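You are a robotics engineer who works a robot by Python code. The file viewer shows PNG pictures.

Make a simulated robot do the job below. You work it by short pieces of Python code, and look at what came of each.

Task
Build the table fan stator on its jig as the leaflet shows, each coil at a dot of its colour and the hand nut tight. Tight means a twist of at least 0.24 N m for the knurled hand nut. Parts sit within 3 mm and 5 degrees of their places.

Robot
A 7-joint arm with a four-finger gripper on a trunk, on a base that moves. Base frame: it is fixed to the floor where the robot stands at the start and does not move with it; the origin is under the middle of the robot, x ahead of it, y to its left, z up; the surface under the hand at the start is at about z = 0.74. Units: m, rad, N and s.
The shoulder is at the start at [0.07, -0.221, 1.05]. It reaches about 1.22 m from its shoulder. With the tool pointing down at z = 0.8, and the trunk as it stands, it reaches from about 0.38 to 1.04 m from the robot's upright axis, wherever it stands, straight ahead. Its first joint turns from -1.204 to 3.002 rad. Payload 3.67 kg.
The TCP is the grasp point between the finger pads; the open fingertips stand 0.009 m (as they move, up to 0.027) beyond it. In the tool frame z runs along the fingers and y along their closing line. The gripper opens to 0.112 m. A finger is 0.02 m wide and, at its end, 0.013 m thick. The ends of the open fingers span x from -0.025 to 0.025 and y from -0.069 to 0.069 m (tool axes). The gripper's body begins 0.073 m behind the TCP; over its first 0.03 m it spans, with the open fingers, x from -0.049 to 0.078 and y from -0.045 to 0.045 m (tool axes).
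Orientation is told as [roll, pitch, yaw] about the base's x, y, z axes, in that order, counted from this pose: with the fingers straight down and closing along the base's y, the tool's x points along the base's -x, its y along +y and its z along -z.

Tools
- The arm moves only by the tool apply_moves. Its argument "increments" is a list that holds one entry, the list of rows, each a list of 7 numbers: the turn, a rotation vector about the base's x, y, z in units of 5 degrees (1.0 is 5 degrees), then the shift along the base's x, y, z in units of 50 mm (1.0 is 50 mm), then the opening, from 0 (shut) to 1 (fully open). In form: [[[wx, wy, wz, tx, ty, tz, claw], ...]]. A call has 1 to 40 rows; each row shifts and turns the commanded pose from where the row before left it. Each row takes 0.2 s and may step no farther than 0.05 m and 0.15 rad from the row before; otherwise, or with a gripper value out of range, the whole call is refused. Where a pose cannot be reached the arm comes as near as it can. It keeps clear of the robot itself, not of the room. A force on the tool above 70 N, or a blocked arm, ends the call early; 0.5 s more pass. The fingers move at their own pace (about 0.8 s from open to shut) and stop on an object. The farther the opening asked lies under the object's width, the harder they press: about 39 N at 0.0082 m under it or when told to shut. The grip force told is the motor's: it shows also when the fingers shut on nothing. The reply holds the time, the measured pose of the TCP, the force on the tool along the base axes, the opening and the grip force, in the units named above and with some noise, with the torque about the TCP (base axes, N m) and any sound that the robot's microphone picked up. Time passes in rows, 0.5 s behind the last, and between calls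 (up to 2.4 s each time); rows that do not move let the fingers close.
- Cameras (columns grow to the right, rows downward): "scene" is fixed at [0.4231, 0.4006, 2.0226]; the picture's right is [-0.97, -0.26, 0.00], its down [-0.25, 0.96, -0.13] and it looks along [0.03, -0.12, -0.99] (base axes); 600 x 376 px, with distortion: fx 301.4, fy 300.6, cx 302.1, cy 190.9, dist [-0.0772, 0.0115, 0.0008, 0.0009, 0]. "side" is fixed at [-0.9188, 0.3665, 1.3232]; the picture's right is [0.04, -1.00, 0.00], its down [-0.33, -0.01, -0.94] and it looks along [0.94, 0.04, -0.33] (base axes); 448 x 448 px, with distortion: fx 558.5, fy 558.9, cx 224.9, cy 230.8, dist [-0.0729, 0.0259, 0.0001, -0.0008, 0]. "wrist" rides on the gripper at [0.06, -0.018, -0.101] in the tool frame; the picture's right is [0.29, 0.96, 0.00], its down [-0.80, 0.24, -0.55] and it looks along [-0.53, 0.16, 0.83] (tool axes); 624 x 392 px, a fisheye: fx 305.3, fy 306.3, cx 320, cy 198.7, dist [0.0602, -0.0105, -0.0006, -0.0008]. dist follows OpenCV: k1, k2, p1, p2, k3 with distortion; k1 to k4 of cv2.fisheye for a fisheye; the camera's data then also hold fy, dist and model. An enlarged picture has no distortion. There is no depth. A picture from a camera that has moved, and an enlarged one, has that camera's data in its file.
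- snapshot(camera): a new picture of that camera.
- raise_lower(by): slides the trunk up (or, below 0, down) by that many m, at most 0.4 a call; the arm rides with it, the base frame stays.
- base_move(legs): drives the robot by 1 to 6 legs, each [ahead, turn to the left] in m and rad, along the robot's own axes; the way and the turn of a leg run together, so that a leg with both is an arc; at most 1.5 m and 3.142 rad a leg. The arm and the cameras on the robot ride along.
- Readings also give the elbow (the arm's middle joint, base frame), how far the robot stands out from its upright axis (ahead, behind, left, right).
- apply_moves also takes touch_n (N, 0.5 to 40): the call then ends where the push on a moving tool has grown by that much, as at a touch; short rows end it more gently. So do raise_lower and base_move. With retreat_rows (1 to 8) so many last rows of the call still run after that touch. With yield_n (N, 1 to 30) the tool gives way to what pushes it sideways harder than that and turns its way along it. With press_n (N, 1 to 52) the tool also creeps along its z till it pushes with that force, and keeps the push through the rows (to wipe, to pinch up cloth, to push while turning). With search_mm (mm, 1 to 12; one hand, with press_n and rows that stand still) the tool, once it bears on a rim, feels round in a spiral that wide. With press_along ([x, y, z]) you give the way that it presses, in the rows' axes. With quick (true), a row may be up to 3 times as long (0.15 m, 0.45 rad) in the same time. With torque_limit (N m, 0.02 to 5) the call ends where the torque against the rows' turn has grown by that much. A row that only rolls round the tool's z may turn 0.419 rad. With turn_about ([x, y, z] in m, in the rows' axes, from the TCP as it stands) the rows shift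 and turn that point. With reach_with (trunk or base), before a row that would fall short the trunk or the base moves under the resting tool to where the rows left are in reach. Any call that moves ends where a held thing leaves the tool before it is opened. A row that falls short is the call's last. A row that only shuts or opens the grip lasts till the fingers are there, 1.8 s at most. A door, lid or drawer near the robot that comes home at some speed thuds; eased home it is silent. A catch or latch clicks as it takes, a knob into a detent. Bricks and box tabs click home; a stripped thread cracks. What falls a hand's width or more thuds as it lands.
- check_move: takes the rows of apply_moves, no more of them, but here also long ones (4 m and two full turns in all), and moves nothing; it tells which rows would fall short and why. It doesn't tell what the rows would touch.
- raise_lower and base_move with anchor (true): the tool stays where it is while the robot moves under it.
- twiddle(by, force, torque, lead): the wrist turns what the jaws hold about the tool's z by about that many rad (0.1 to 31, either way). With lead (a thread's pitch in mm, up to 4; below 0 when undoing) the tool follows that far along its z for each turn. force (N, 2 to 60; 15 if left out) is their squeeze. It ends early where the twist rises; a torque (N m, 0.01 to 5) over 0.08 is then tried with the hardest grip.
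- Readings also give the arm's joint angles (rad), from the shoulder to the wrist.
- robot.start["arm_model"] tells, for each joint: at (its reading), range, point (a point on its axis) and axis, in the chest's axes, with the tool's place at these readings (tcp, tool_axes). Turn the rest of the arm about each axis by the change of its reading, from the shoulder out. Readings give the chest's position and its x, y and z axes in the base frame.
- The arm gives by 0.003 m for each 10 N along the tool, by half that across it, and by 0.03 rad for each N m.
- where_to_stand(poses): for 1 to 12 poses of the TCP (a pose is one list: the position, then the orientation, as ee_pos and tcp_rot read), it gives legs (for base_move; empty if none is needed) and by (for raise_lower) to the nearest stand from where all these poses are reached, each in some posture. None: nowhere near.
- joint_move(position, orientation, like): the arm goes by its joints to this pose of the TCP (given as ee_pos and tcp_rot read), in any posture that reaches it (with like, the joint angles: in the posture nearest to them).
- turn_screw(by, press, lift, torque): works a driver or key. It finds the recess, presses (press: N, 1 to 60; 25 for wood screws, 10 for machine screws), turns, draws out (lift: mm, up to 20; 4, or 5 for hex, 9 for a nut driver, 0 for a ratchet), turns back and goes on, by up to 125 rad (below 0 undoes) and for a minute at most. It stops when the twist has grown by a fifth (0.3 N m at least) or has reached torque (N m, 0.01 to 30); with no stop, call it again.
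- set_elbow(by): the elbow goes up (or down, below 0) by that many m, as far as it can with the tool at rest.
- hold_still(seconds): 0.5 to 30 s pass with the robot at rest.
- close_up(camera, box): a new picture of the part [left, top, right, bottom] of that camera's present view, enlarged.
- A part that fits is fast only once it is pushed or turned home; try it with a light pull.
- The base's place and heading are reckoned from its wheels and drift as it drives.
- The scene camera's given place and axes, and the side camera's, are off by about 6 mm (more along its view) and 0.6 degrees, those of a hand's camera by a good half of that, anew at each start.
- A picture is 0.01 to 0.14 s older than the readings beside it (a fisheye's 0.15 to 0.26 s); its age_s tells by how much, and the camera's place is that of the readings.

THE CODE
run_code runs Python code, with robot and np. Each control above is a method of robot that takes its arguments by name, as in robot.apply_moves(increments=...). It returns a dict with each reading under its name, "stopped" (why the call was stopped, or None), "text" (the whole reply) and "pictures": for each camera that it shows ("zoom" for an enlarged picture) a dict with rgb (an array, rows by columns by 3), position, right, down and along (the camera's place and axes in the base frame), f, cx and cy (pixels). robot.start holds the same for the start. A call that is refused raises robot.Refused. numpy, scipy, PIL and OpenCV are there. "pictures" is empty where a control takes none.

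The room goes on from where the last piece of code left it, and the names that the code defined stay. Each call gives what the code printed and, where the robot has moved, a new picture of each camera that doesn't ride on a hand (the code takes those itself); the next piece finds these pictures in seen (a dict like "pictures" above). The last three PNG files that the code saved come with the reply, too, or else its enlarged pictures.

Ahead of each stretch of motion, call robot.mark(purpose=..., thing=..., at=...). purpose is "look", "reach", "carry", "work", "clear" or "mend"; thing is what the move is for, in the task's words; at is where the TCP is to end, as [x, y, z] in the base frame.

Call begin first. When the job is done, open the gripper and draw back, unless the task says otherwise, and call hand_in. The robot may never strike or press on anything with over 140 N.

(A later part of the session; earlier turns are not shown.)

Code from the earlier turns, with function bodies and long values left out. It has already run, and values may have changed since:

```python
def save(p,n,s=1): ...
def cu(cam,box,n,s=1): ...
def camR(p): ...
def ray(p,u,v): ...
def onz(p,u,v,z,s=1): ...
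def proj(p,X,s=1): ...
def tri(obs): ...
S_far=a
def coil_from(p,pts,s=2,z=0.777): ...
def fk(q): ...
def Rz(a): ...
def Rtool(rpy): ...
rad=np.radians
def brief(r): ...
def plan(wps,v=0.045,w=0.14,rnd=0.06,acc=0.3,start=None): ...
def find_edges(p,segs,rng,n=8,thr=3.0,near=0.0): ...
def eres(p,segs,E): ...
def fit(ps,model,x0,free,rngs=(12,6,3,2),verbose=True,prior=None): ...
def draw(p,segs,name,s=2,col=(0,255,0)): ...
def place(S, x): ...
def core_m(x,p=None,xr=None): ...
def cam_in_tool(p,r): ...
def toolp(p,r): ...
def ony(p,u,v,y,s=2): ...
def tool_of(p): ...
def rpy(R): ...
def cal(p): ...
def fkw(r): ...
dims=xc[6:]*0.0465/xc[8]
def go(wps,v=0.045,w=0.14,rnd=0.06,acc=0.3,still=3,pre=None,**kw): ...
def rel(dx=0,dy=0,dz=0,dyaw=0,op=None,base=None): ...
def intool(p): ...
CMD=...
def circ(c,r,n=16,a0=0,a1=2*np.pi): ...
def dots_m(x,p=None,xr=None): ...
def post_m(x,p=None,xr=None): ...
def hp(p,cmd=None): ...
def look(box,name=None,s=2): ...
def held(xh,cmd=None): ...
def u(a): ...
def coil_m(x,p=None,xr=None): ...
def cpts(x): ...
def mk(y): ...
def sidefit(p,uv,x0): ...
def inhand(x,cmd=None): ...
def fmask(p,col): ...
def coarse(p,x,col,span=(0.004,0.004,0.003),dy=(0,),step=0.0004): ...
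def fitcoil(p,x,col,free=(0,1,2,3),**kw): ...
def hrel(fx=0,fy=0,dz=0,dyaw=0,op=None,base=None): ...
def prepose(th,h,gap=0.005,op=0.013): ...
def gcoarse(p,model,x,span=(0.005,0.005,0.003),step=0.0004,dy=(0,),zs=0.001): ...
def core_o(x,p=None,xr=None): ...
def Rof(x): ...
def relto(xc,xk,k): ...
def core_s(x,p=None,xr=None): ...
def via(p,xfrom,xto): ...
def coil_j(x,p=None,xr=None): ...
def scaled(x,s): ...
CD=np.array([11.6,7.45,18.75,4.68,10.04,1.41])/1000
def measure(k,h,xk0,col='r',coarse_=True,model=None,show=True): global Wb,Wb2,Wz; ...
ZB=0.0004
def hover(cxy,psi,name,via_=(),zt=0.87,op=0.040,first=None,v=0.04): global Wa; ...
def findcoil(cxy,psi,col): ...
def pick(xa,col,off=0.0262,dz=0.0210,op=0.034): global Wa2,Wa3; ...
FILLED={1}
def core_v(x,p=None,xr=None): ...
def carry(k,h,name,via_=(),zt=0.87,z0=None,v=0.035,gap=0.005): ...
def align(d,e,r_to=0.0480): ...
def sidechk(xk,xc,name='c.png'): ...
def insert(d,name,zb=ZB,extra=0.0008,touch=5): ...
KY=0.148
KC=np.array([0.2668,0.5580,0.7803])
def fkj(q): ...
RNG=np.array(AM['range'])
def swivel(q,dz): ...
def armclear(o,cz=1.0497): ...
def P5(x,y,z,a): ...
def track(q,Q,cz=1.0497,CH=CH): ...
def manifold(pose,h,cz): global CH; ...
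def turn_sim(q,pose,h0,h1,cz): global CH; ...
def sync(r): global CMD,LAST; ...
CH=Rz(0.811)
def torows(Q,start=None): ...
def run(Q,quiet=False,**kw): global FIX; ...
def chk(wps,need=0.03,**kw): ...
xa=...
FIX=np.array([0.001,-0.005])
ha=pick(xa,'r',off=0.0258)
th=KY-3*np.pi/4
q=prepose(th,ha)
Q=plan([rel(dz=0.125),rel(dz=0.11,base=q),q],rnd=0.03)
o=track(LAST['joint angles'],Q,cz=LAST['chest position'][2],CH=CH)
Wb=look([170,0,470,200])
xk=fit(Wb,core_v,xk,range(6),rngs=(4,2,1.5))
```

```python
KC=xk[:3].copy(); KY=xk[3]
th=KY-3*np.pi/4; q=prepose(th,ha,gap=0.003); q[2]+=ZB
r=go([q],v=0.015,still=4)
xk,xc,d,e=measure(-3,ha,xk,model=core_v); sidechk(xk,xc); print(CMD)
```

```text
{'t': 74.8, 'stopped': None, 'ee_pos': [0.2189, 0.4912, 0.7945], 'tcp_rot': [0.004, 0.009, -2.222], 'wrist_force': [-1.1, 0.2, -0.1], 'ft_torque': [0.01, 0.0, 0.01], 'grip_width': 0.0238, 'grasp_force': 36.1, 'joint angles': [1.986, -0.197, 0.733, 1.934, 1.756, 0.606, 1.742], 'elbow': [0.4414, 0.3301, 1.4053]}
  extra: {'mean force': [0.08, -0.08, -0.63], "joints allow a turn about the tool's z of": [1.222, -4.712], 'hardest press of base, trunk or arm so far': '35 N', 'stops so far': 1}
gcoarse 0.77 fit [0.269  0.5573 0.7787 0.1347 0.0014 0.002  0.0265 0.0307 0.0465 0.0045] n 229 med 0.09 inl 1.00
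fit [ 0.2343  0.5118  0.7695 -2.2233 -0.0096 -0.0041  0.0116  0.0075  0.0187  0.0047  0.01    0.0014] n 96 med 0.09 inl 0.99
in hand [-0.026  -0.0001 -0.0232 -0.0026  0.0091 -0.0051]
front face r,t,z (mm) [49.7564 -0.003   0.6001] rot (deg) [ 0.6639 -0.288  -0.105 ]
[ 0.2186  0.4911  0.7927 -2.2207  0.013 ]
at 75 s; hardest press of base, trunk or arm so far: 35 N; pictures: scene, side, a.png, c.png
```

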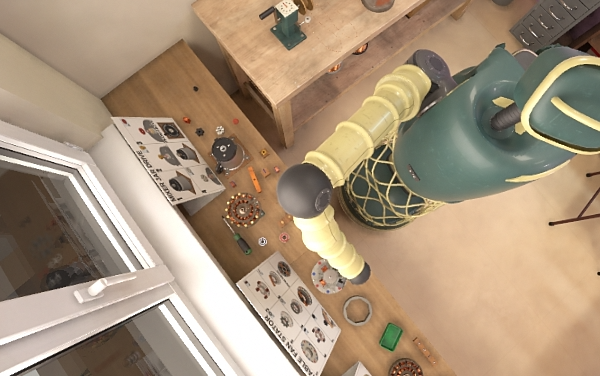

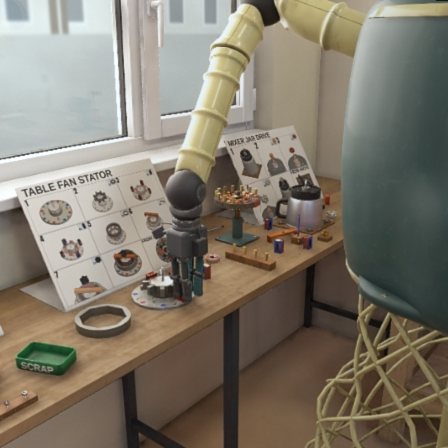

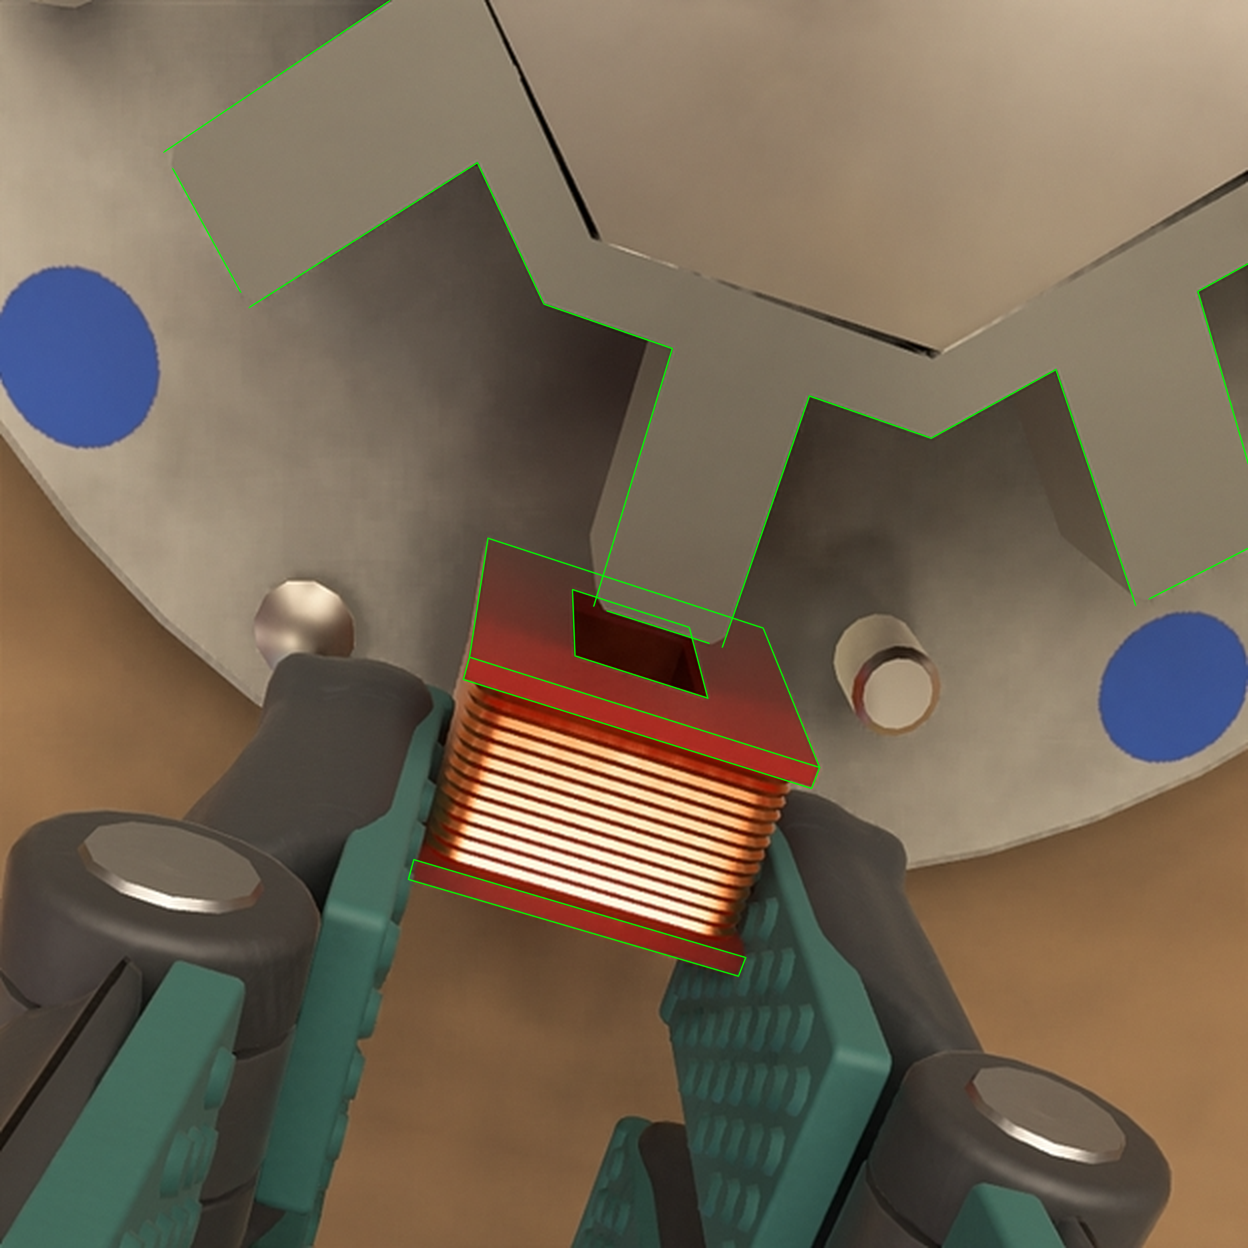

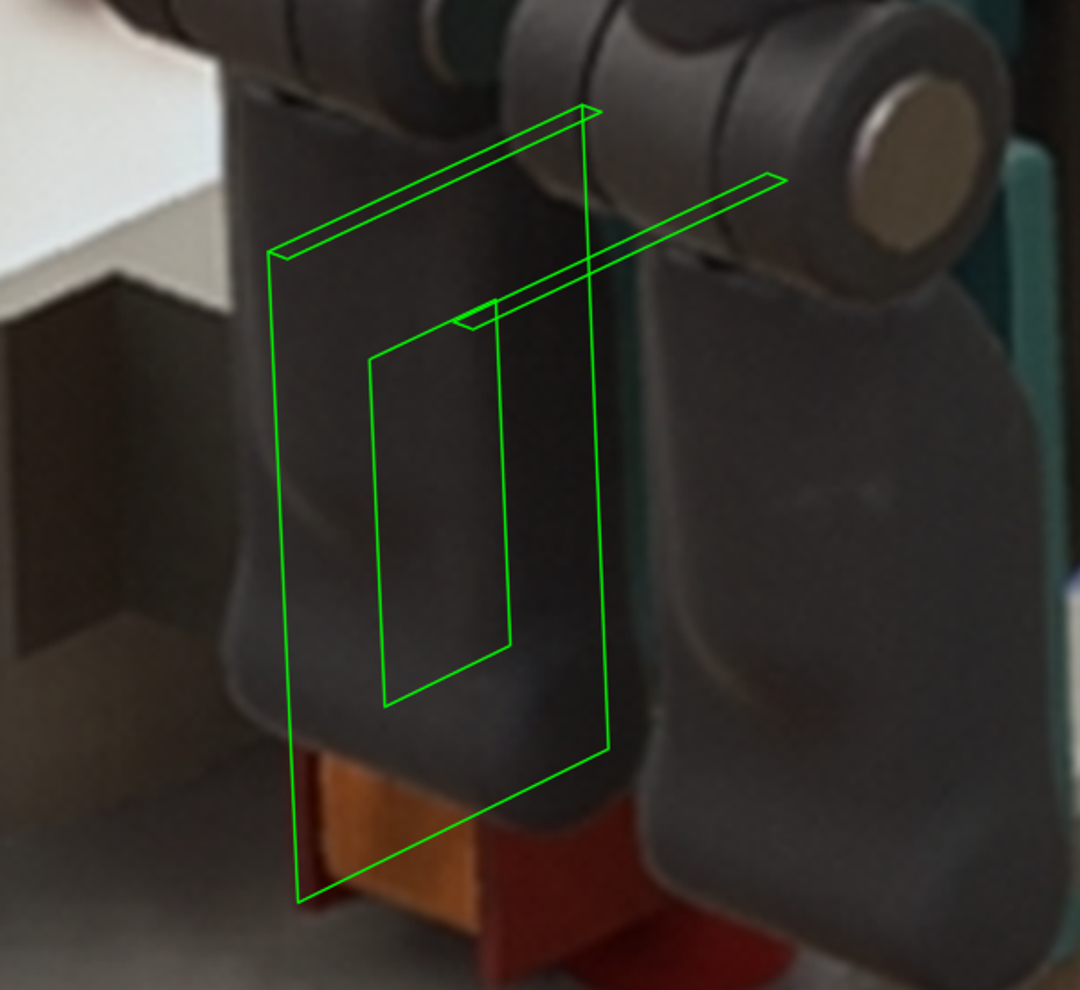

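```python
r=insert(d,'red coil',zb=0.0003,extra=0.0005)
xk,xc,d,e=measure(-3,ha,xk,model=core_v)
cz=LAST['chest position'][2]
for a1,a2,yy in ((-88,-216,.045),(-268,-216,.095),(-88,144,.045)):
    q=LAST['joint angles']; s=CMD.copy()
    for n,wp in [('Rc',[P5(CMD[0],CMD[1],.92,-127),P5(.78,.04,.93,(a1*3-127)/4),P5(1.05,yy,.9,a1),P5(1.05,yy,.781,a1)]),('jig',[P5(1.05,yy,.9,a1),P5(.78,.04,.93,(a1*3+a2)/4),P5(.2,.607,.9,a2),P5(.2,.607,.79,a2)])]:
        Q=plan(wp,start=s); o=track(q,Q,cz=cz,CH=CH); q=o[-1,:7]; s=Q[-1]
        print('  ',n,'clear %.3f'%armclear(o,cz),o[-1].round(2),'lim',np.minimum(o[:,:7]-RNG[:,0],RNG[:,1]-o[:,:7]).min(0).round(2))
    W_=np.array([P5(CMD[0],CMD[1],.92,-127),P5(.78,.04,.93,(a1*3-127)/4),P5(1.05,yy,.9,a1),P5(1.05,yy,.781,a1),P5(1.05,yy,.9,a1),P5(.78,.04,.93,(a1*3+a2)/4),P5(.49,.32,.915,(a1*3+a2*5)/8),P5(.2,.607,.9,a2),P5(.2,.607,.79,a2),P5(.217,.595,.79,a2)])
    print(robot.check_move(increments=[torows(W_)])['text'])
```

```text
{'t': 78.2, 'stopped': "stopped in row 15: the force on the tool changed by as much as was asked; the commanded pose now lies on the row's line, as far along as the tool got", 'ee_pos': [0.2299, 0.5062, 0.7938], 'tcp_rot': [0.004, 0.009, -2.22], 'wrist_force': [-0.9, -1.0, 0.7], 'ft_torque': [-0.01, 0.03, -0.01], 'grip_width': 0.0238, 'grasp_force': 35.5, 'joint angles': [1.969, -0.178, 0.737, 1.895, 1.78, 0.628, 1.682], 'elbow': [0.4552, 0.3231, 1.4011]}
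  extra: {'mean force': [-2.05, -3.54, 0.9], "joints allow a turn about the tool's z of": [1.396, -4.712], 'hardest press of base, trunk or arm so far': '35 N', 'stops so far': 1, 'stopped in row 15': "the force on the tool changed by as much as was asked; the commanded pose now lies on the row's line, as far along as the tool got"}
gcoarse 0.47 fit [ 0.2681  0.5577  0.7802  0.1489 -0.0043  0.0015  0.0265  0.0307  0.0465  0.0045] n 304 med 0.10 inl 0.98
fit [ 0.2454  0.5272  0.7707 -2.2253 -0.0013  0.0037  0.0116  0.0075  0.0187  0.0047  0.01    0.0014] n 73 med 0.16 inl 0.89
in hand [-0.0261 -0.0003 -0.0231 -0.0053 -0.0022 -0.0033]
front face r,t,z (mm) [30.5738  0.0263  0.17  ] rot (deg) [-0.2104  0.0625 -1.0321]
   Rc clear 0.093 [ 1.85  0.97  0.47  1.13  2.19  0.91 -0.95  0.72 -0.17  1.28] lim [0.3  0.24 1.71 0.23 0.67 0.99 1.34]
   jig clear 0.096 [ 2.01 -0.39  0.65  1.62  2.25  0.58  2.87  0.35  0.37  1.4 ] lim [0.3  0.01 1.81 0.29 0.58 0.99 0.13]
every row is in reach
   Rc clear 0.146 [ 1.87  0.8   0.27  1.09  2.48  0.83  2.12  0.72 -0.09  1.3 ] lim [0.34 0.24 1.71 0.23 0.39 1.1  0.85]
   jig clear 0.150 [ 2.01 -0.39  0.65  1.62  2.25  0.58  2.87  0.35  0.37  1.4 ] lim [0.36 0.01 1.81 0.29 0.39 1.1  0.1 ]
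every row is in reach
   Rc clear 0.093 [ 1.85  0.97  0.47  1.13  2.19  0.91 -0.95  0.72 -0.17  1.28] lim [0.3  0.24 1.71 0.23 0.67 0.99 1.34]
   jig clear 0.088 [ 1.72 -0.13  0.97  1.74  1.6   0.94 -3.    0.49  0.33  1.28] lim [0.35 0.27 1.13 0.29 0.68 0.54 0.01]
would fall short: row 8, 9, 10 (row 8: joint 7 at its end (1 is at the shoulder); short by 0.042 m and 0.157 rad; another posture of the arm reaches the last pose; with reach_with the robot looks for a place from which the rows are in reach)
at 78 s; hardest press of base, trunk or arm so far: 35 N; pictures: scene, side, a.png
```

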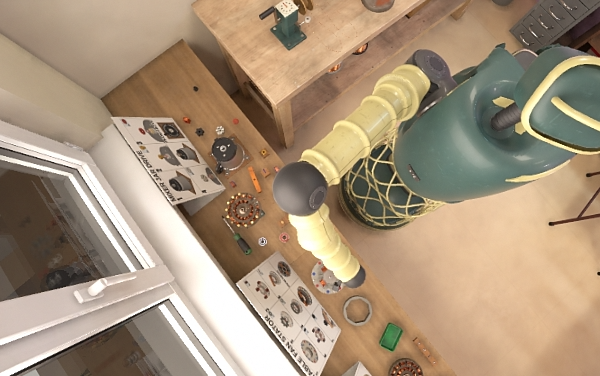

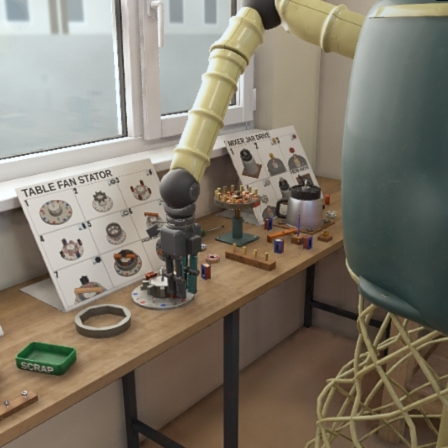

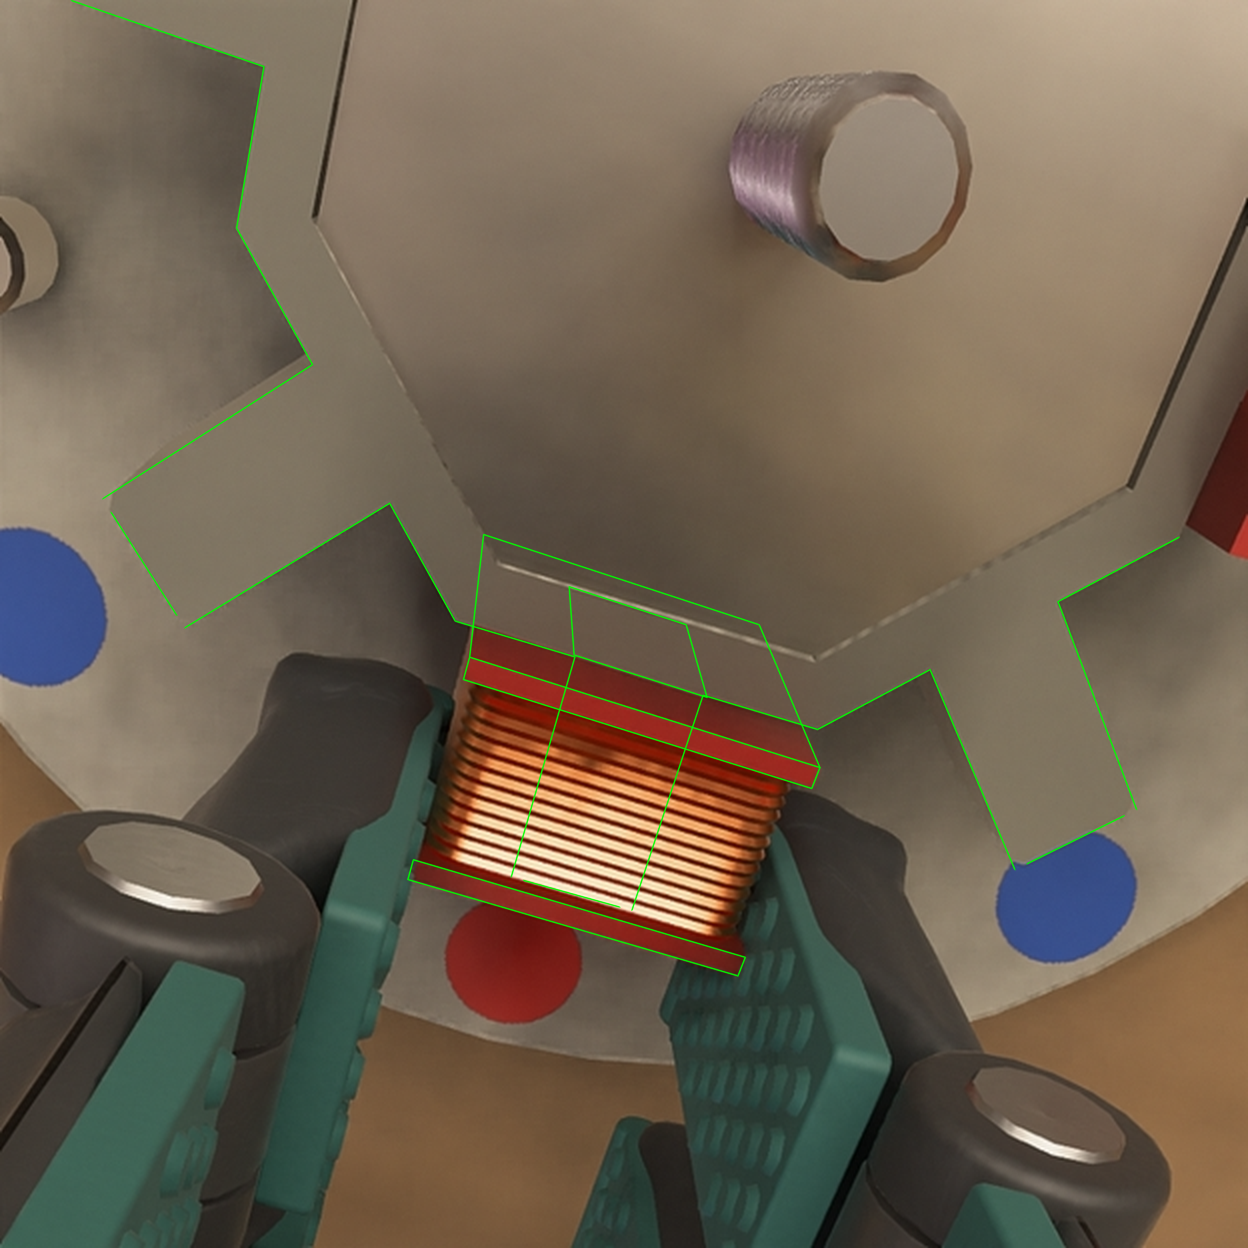

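```python
FILLED.add(-3); KY=0.1485; KC=np.array([0.2683,0.5577,0.7802])
def level():
    global FIX
    e=LAST['tcp_rot']; FIX=-(Rz(e[2])@[e[0],e[1],0])[:2]
def scenecoil(p,xy,psi,col):
    x=coarse(p,np.r_[xy,0.759,psi,0,0,CD],col,span=(.003,.003,0),dy=rad([-4,-2,0,2,4])); return fit(p,coil_m,x,[0,1,3],rngs=(1.5,1.2))
x=scenecoil(S_far,[1.0404,0.0668],rad(-89),'r'); x_=scenecoil(S_far,[0.7837,0.0449],rad(-110),'r')
cxy=x[:2]+[0.0135,0.0025]; psi=x[3]
robot.mark(purpose='clear',thing='red coil',at=[CMD[0],CMD[1],0.9])
r=run(np.array([rel(op=0.029)]),quiet=True); level()
t=np.r_[cxy,0]+0.0245*u(psi)
hover(cxy,psi,('red coil','red coil'),first=[hrel(0.003,0,0.035),hrel(0.003,0,0.09)],via_=[[0.55,0.32,0.96,rad(-112),0.033]],v=0.045)
xa=findcoil(cxy,psi,'r')
Dj=cu('side',[126,238,200,312],'c.png',2)
```

```text
coarse 0.15 fit [ 1.0408  0.0668  0.759  -1.5771  0.      0.      0.0116  0.0075  0.0187  0.0047  0.01    0.0014] n 40 med 0.20 inl 0.95
coarse 0.17 fit [ 0.784   0.0451  0.759  -1.939   0.      0.      0.0116  0.0075  0.0187  0.0047  0.01    0.0014] n 32 med 0.26 inl 0.88
29 rows: every row is in reach | winder clearance 0.097 elbow end [ 0.7177 -0.1954  1.2902] min z 1.29 max nd 0.53 lim [0.63 0.24 1.74 0.36 0.76 0.84 1.34]
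{'t': 85.5, 'stopped': None, 'ee_pos': [1.0537, 0.0455, 0.8217], 'tcp_rot': [-0.002, 0.0, -1.58], 'wrist_force': [-0.6, 0.3, 0.0], 'ft_torque': [0.02, -0.01, 0.05], 'grip_width': 0.0385, 'grasp_force': 0.0, 'joint angles': [1.89, 1.03, 0.562, 1.161, 2.082, 0.998, -0.857], 'elbow': [0.7189, -0.1981, 1.2885]}
  extra: {'mean force': [0.08, 0.07, -0.13], "joints allow a turn about the tool's z of": [4.189, -2.094], 'hardest press of base, trunk or arm so far': '35 N', 'stops so far': 1}
coarse 0.43 fit [ 1.0549  0.0717  0.7614 -1.5646  0.      0.      0.0116  0.0075  0.0187  0.0047  0.01    0.0014] n 99 med 0.13 inl 0.98
at 86 s; hardest press of base, trunk or arm so far: 35 N; pictures: scene, side, b.png, a.png, c.png
```

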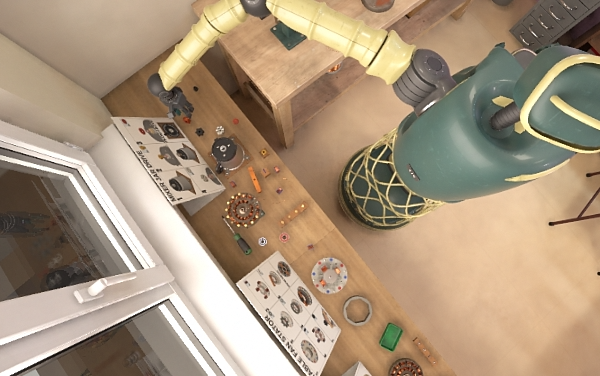

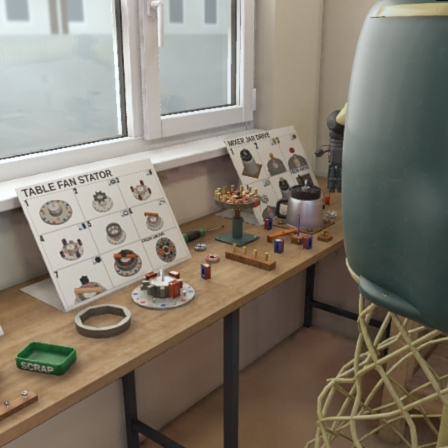

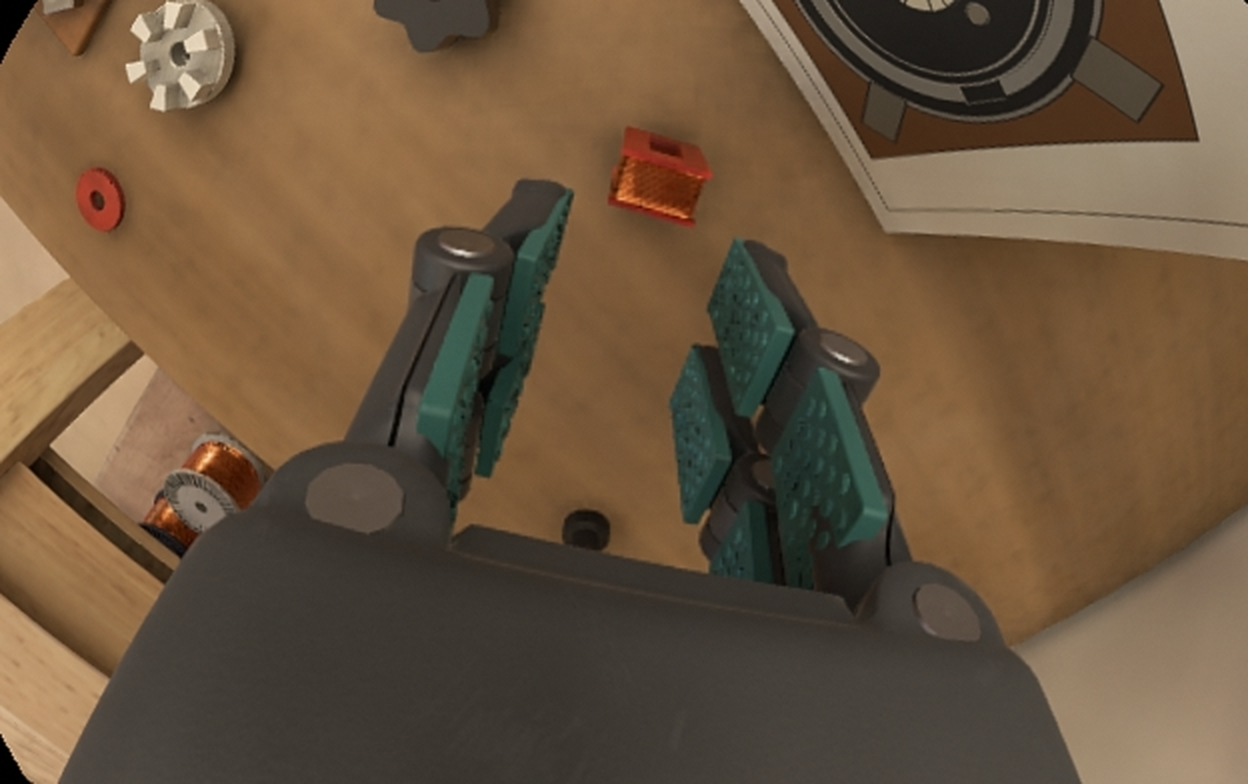

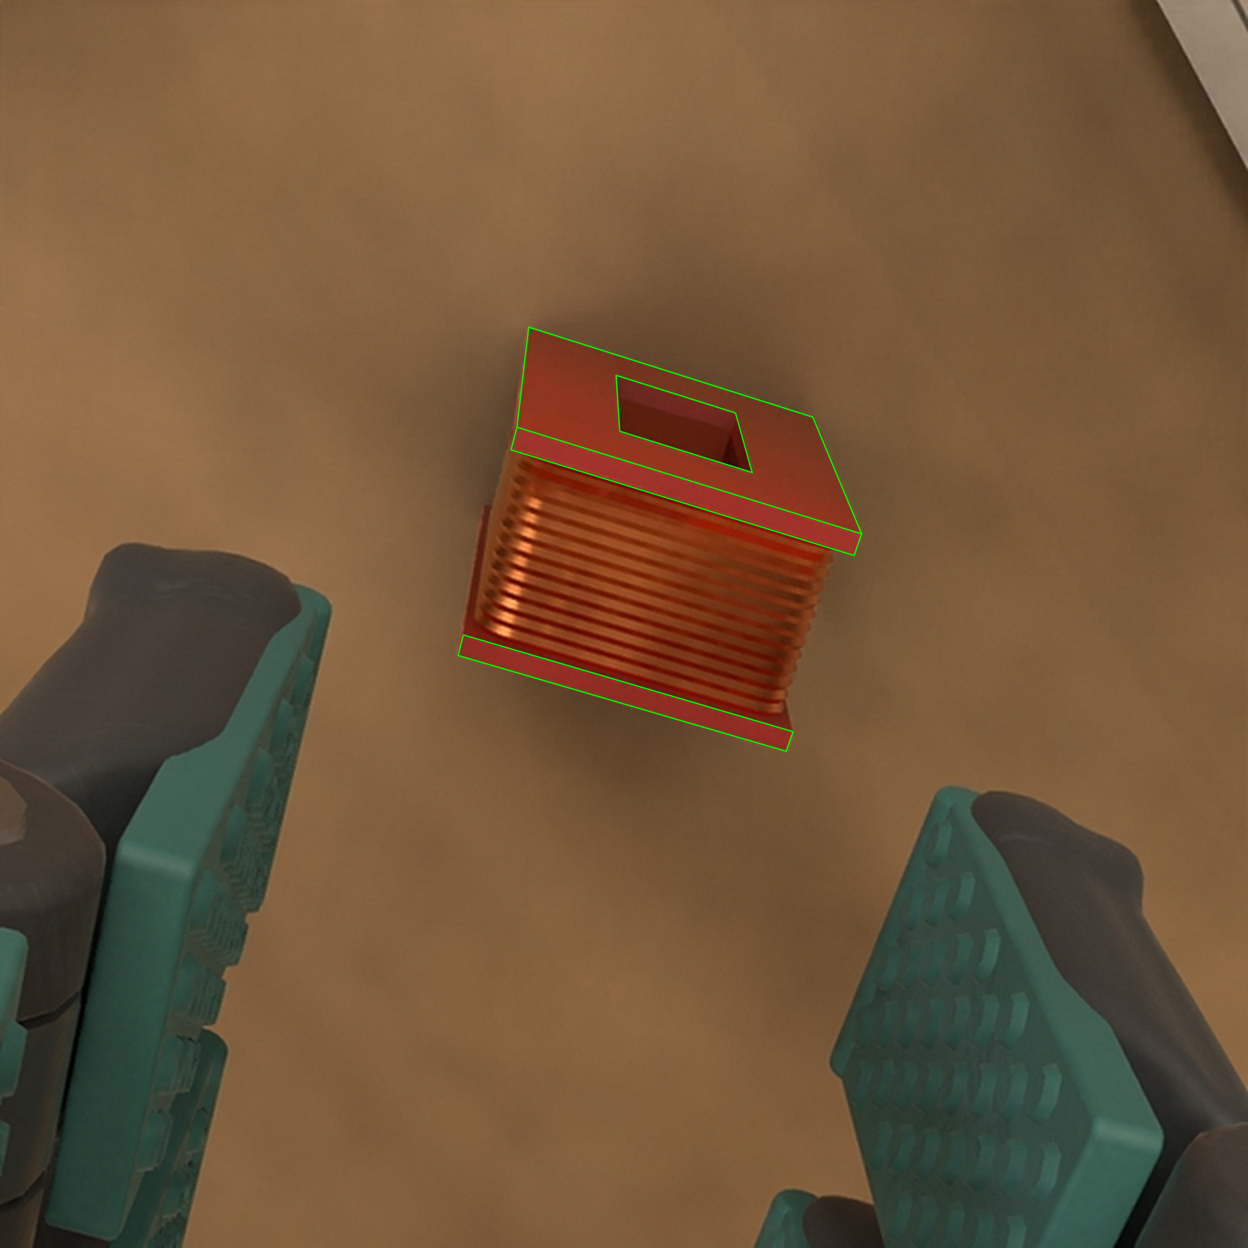

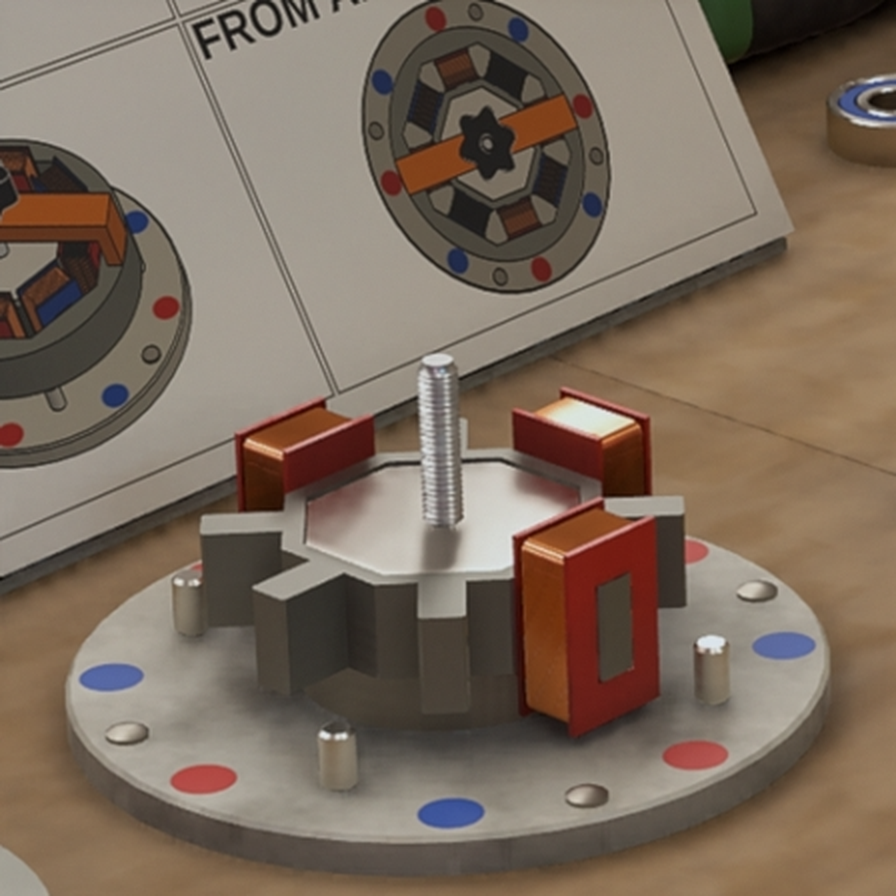

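```python
ha=pick(xa,'r',off=0.0265)
if ha is not None and abs(ha[3])<0.03:
    r=carry(-5,ha,'red coil',via_=[[0.93,0.11,0.965,rad(-108),0.013],[0.58,0.33,0.965,rad(-160),0.013]],zt=0.88,z0=0.90,v=0.042,gap=0.0045)
    if r and not r['stopped']:
        r=robot.hold_still(seconds=0.5); brief(r)
        xk,xc,d,e=measure(-5,ha,np.r_[KC,KY,0,0,dims],model=core_v); print(CMD)
```

```text
{'t': 87.1, 'stopped': None, 'ee_pos': [1.0563, 0.0443, 0.7825], 'tcp_rot': [0.0, 0.002, -1.569], 'wrist_force': [0.1, 0.1, 0.4], 'ft_torque': [0.01, 0.01, 0.01], 'grip_width': 0.0348, 'grasp_force': 0.0, 'joint angles': [1.799, 1.009, 0.59, 1.114, 2.11, 0.955, -0.895], 'elbow': [0.722, -0.1866, 1.2636]}
  extra: {'mean force': [-0.37, 0.18, -0.3], "joints allow a turn about the tool's z of": [4.189, -2.094], 'hardest press of base, trunk or arm so far': '35 N', 'stops so far': 1}
coarse 0.46 fit [ 1.0538  0.0713  0.7606 -1.5654  0.      0.      0.0116  0.0075  0.0187  0.0047  0.01    0.0014] n 106 med 0.15 inl 0.97
[-0.0261 -0.0011 -0.0219 -0.0009  0.      0.    ]
{'t': 88.2, 'stopped': None, 'ee_pos': [1.0538, 0.0448, 0.7813], 'tcp_rot': [-0.004, 0.001, -1.567], 'wrist_force': [-0.5, -0.4, -0.1], 'ft_torque': [0.01, 0.0, 0.0], 'grip_width': 0.0238, 'grasp_force': 36.7, 'joint angles': [1.81, 1.002, 0.565, 1.117, 2.129, 0.948, -0.901], 'elbow': [0.7228, -0.1828, 1.2662]}
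  extra: {'mean force': [-0.22, -0.18, 0.15], "joints allow a turn about the tool's z of": [4.189, -2.094], 'hardest press of base, trunk or arm so far': '35 N', 'stops so far': 1}
coarse 0.46 fit [ 1.0536  0.072   0.7613 -1.5605 -0.0019 -0.0027  0.0116  0.0075  0.0187  0.0047  0.01    0.0014] n 108 med 0.10 inl 0.98
held [-0.0272 -0.0003 -0.0211  0.004   0.0027 -0.0019]
33 rows: every row is in reach | winder clearance 0.085 elbow end [0.3474 0.3688 1.4037] min z 1.27 max nd 0.50 lim [0.6  0.   1.86 0.43 0.46 0.9  0.14]
{'t': 95.6, 'stopped': None, 'ee_pos': [0.1985, 0.6094, 0.792], 'tcp_rot': [-0.001, -0.001, 2.501], 'wrist_force': [0.5, 0.4, -1.1], 'ft_torque': [-0.02, 0.02, -0.02], 'grip_width': 0.0238, 'grasp_force': 36.7, 'joint angles': [1.969, -0.351, 0.7, 1.623, 2.147, 0.627, 2.946], 'elbow': [0.38, 0.364, 1.3875]}
  extra: {'mean force': [-0.02, 0.13, -0.27], "joints allow a turn about the tool's z of": [0.0, -6.109], 'hardest press of base, trunk or arm so far': '35 N', 'stops so far': 1}
{'t': 96.1, 'stopped': None, 'ee_pos': [0.1986, 0.6094, 0.792], 'tcp_rot': [-0.001, -0.001, 2.501], 'wrist_force': [-0.8, -0.1, -0.6], 'ft_torque': [0.02, 0.0, 0.0], 'grip_width': 0.0238, 'grasp_force': 36.9, 'joint angles': [1.969, -0.351, 0.7, 1.623, 2.147, 0.627, 2.946], 'elbow': [0.38, 0.364, 1.3875]}
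  extra: {'mean force': [-0.15, 0.19, -0.08], 'hardest press of base, trunk or arm so far': '35 N', 'stops so far': 1}
gcoarse 0.75 fit [0.2689 0.5579 0.7809 0.1482 0.0005 0.0025 0.0265 0.0307 0.0465 0.0045] n 196 med 0.08 inl 0.99
fit [ 0.2214  0.5924  0.7705 -3.7789  0.0022  0.0056  0.0116  0.0075  0.0187  0.0047  0.01    0.0014] n 103 med 0.10 inl 1.00
in hand [-0.0273 -0.0003 -0.0214  0.0036  0.0016 -0.0058]
front face r,t,z (mm) [51.2985  0.5356 -0.7237] rot (deg) [ 0.0278 -0.1965 -0.0075]
[ 0.1993  0.6085  0.7919 -3.7825  0.013 ]
at 96 s; hardest press of base, trunk or arm so far: 35 N; pictures: scene, side, a.png
```

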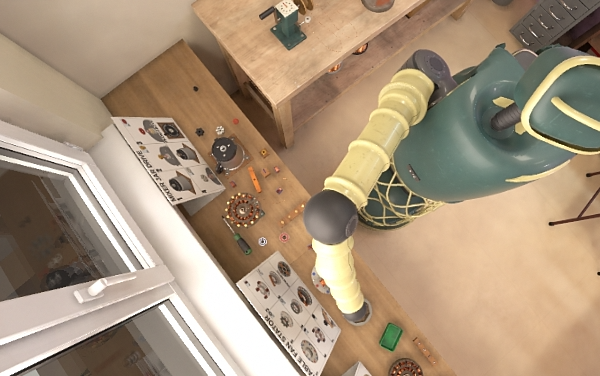

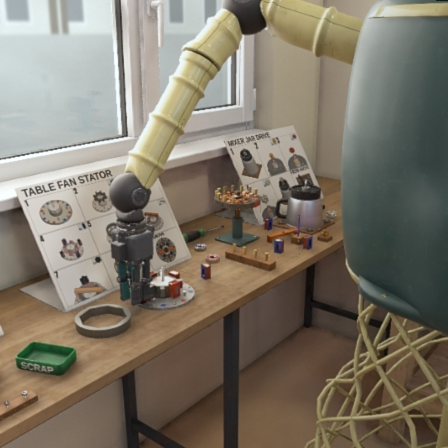

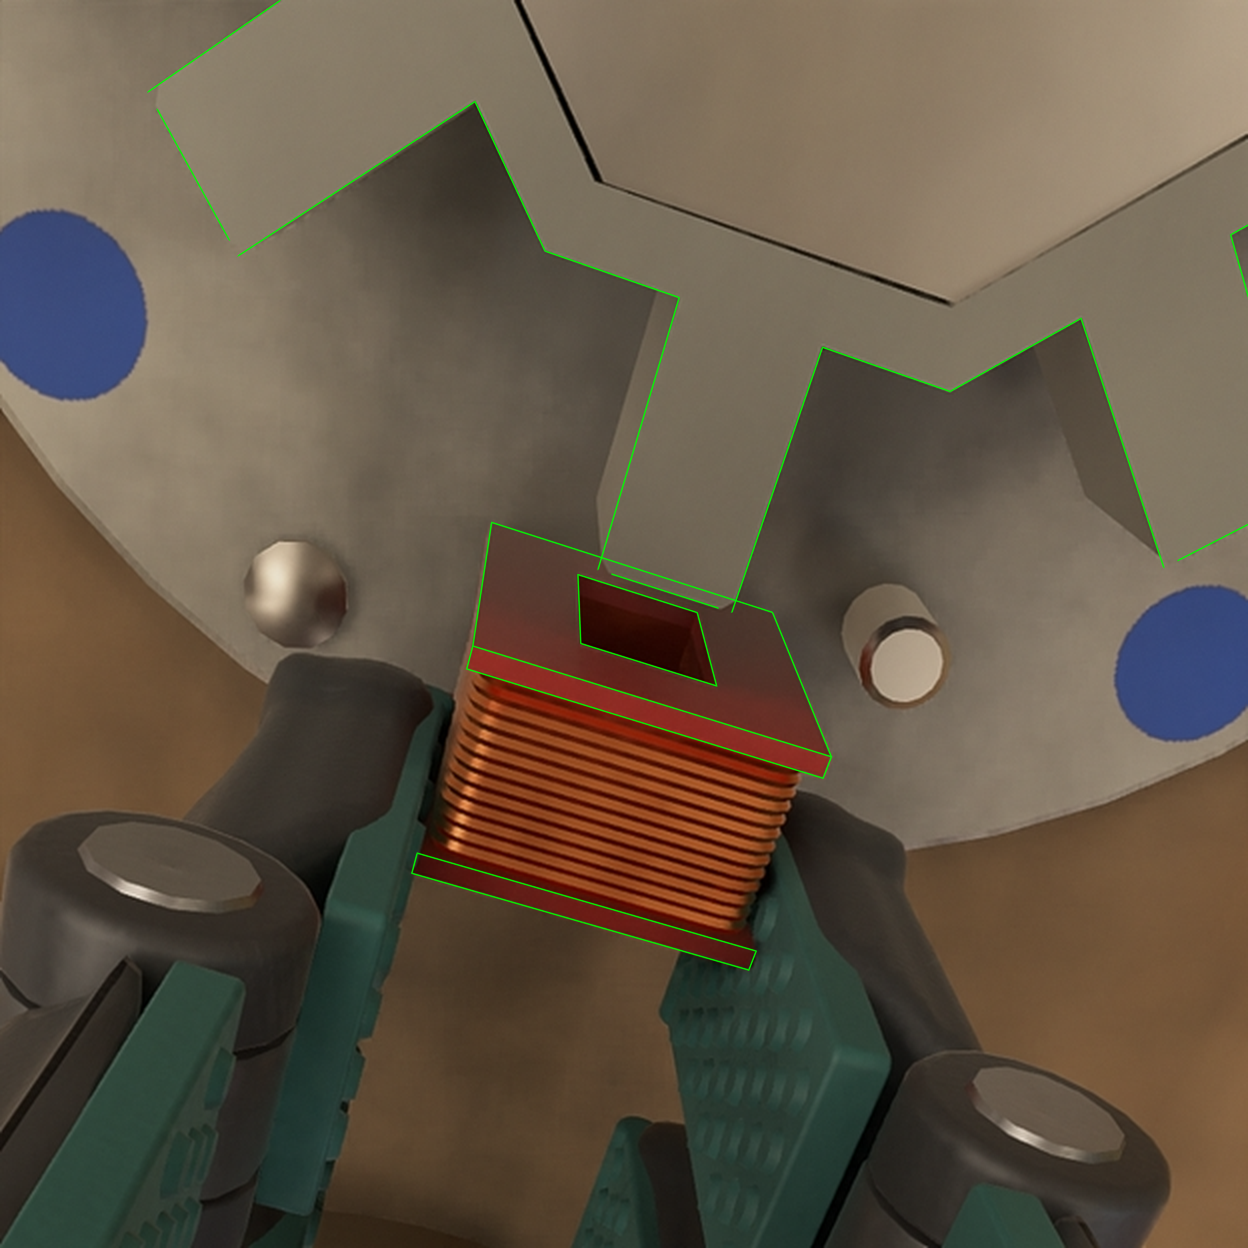

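```python
def finish(k,name,extra=0.0005):
    global xk,xc,d,e
    if abs(d[1])>0.0005 or abs(d[2]-0.0003)>0.0005:
        r=align(d,e,r_to=0.0482); xk,xc,d,e=measure(k,ha,xk,model=core_v,coarse_=False)
    if abs(d[1])<0.0012 and abs(d[2]-0.0003)<0.0008:
        r=insert(d,name,zb=0.0003,extra=extra); xk,xc,d,e=measure(k,ha,xk,model=core_v)
    else: print('not inserted')
finish(-5,'red coil')
```

```text
{'t': 97.1, 'stopped': None, 'ee_pos': [0.2014, 0.6063, 0.793], 'tcp_rot': [-0.001, -0.001, 2.501], 'wrist_force': [0.2, 0.1, 0.0], 'ft_torque': [0.0, -0.02, -0.02], 'grip_width': 0.0238, 'grasp_force': 37.2, 'joint angles': [1.974, -0.344, 0.7, 1.63, 2.145, 0.625, 2.946], 'elbow': [0.3778, 0.3633, 1.392]}
  extra: {'mean force': [-0.21, -0.18, -0.51], "joints allow a turn about the tool's z of": [0.0, -6.109], 'hardest press of base, trunk or arm so far': '35 N', 'stops so far': 1}
gcoarse 0.69 fit [0.2691 0.5581 0.78   0.1482 0.0006 0.0012 0.0265 0.0307 0.0465 0.0045] n 209 med 0.11 inl 1.00
fit [ 0.2242  0.591   0.7716 -3.779   0.0032  0.0047  0.0116  0.0075  0.0187  0.0047  0.01    0.0014] n 91 med 0.09 inl 0.99
in hand [-0.0273 -0.0003 -0.0214  0.0036  0.0003 -0.0057]
front face r,t,z (mm) [48.2339  0.2656  1.3639] rot (deg) [-0.0014 -0.2507 -0.0081]
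not inserted
at 97 s; hardest press of base, trunk or arm so far: 35 N; pictures: scene, side, a.png
```

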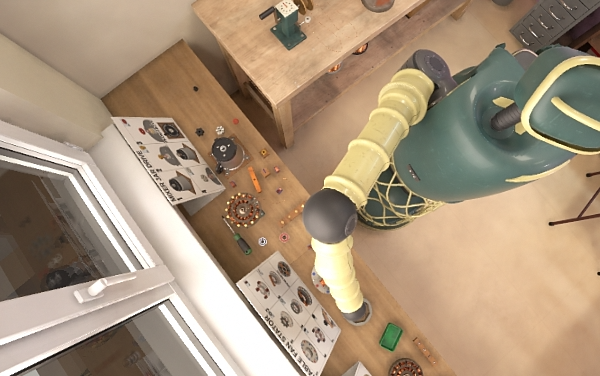

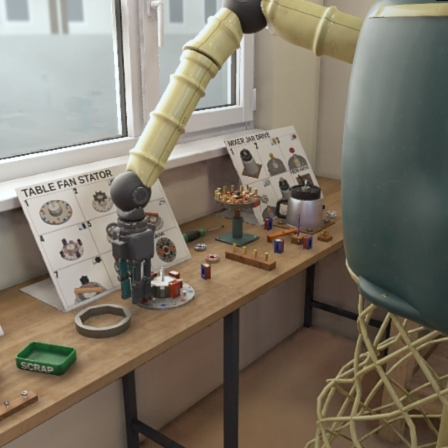

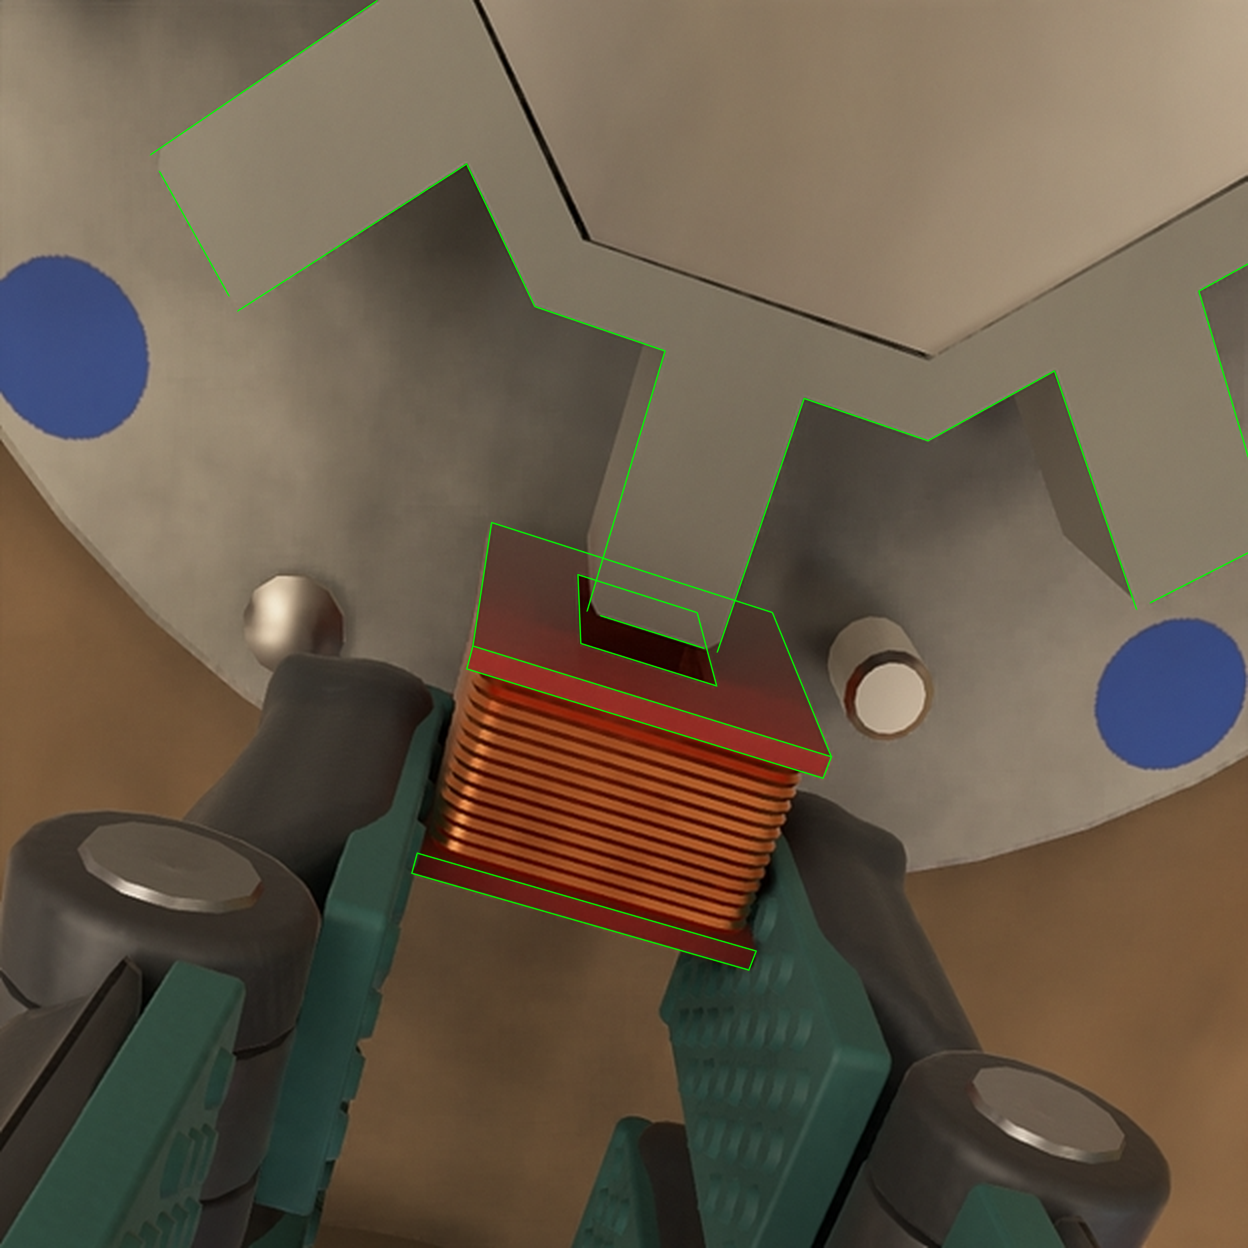

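```python
r=insert(d,'red coil',zb=0.0005,extra=0.0005); xk,xc,d,e=measure(-5,ha,xk,model=core_v)
```

```text
{'t': 100.7, 'stopped': None, 'ee_pos': [0.2169, 0.5958, 0.792], 'tcp_rot': [-0.001, 0.0, 2.501], 'wrist_force': [-0.6, 0.3, 0.5], 'ft_torque': [-0.01, 0.01, 0.0], 'grip_width': 0.0238, 'grasp_force': 36.9, 'joint angles': [1.979, -0.325, 0.686, 1.656, 2.135, 0.607, 2.944], 'elbow': [0.3875, 0.3594, 1.3957]}
  extra: {'mean force': [-0.1, -0.32, 0.68], "joints allow a turn about the tool's z of": [0.0, -6.109], 'hardest press of base, trunk or arm so far': '35 N', 'stops so far': 1}
gcoarse 0.64 fit [ 0.2696  0.5575  0.7806  0.1496 -0.0002  0.0017  0.0265  0.0307  0.0465  0.0045] n 241 med 0.10 inl 0.97
fit [ 0.2392  0.5804  0.7711 -3.7819  0.0049 -0.0102  0.0116  0.0075  0.0187  0.0047  0.01    0.0014] n 64 med 0.15 inl 0.97
in hand [-0.0276 -0.0005 -0.021   0.0007 -0.01    0.0053]
front face r,t,z (mm) [30.5644 -0.3417  0.3794] rot (deg) [-0.6391  0.3728 -0.2531]
at 101 s; hardest press of base, trunk or arm so far: 35 N; pictures: scene, side, a.png
```

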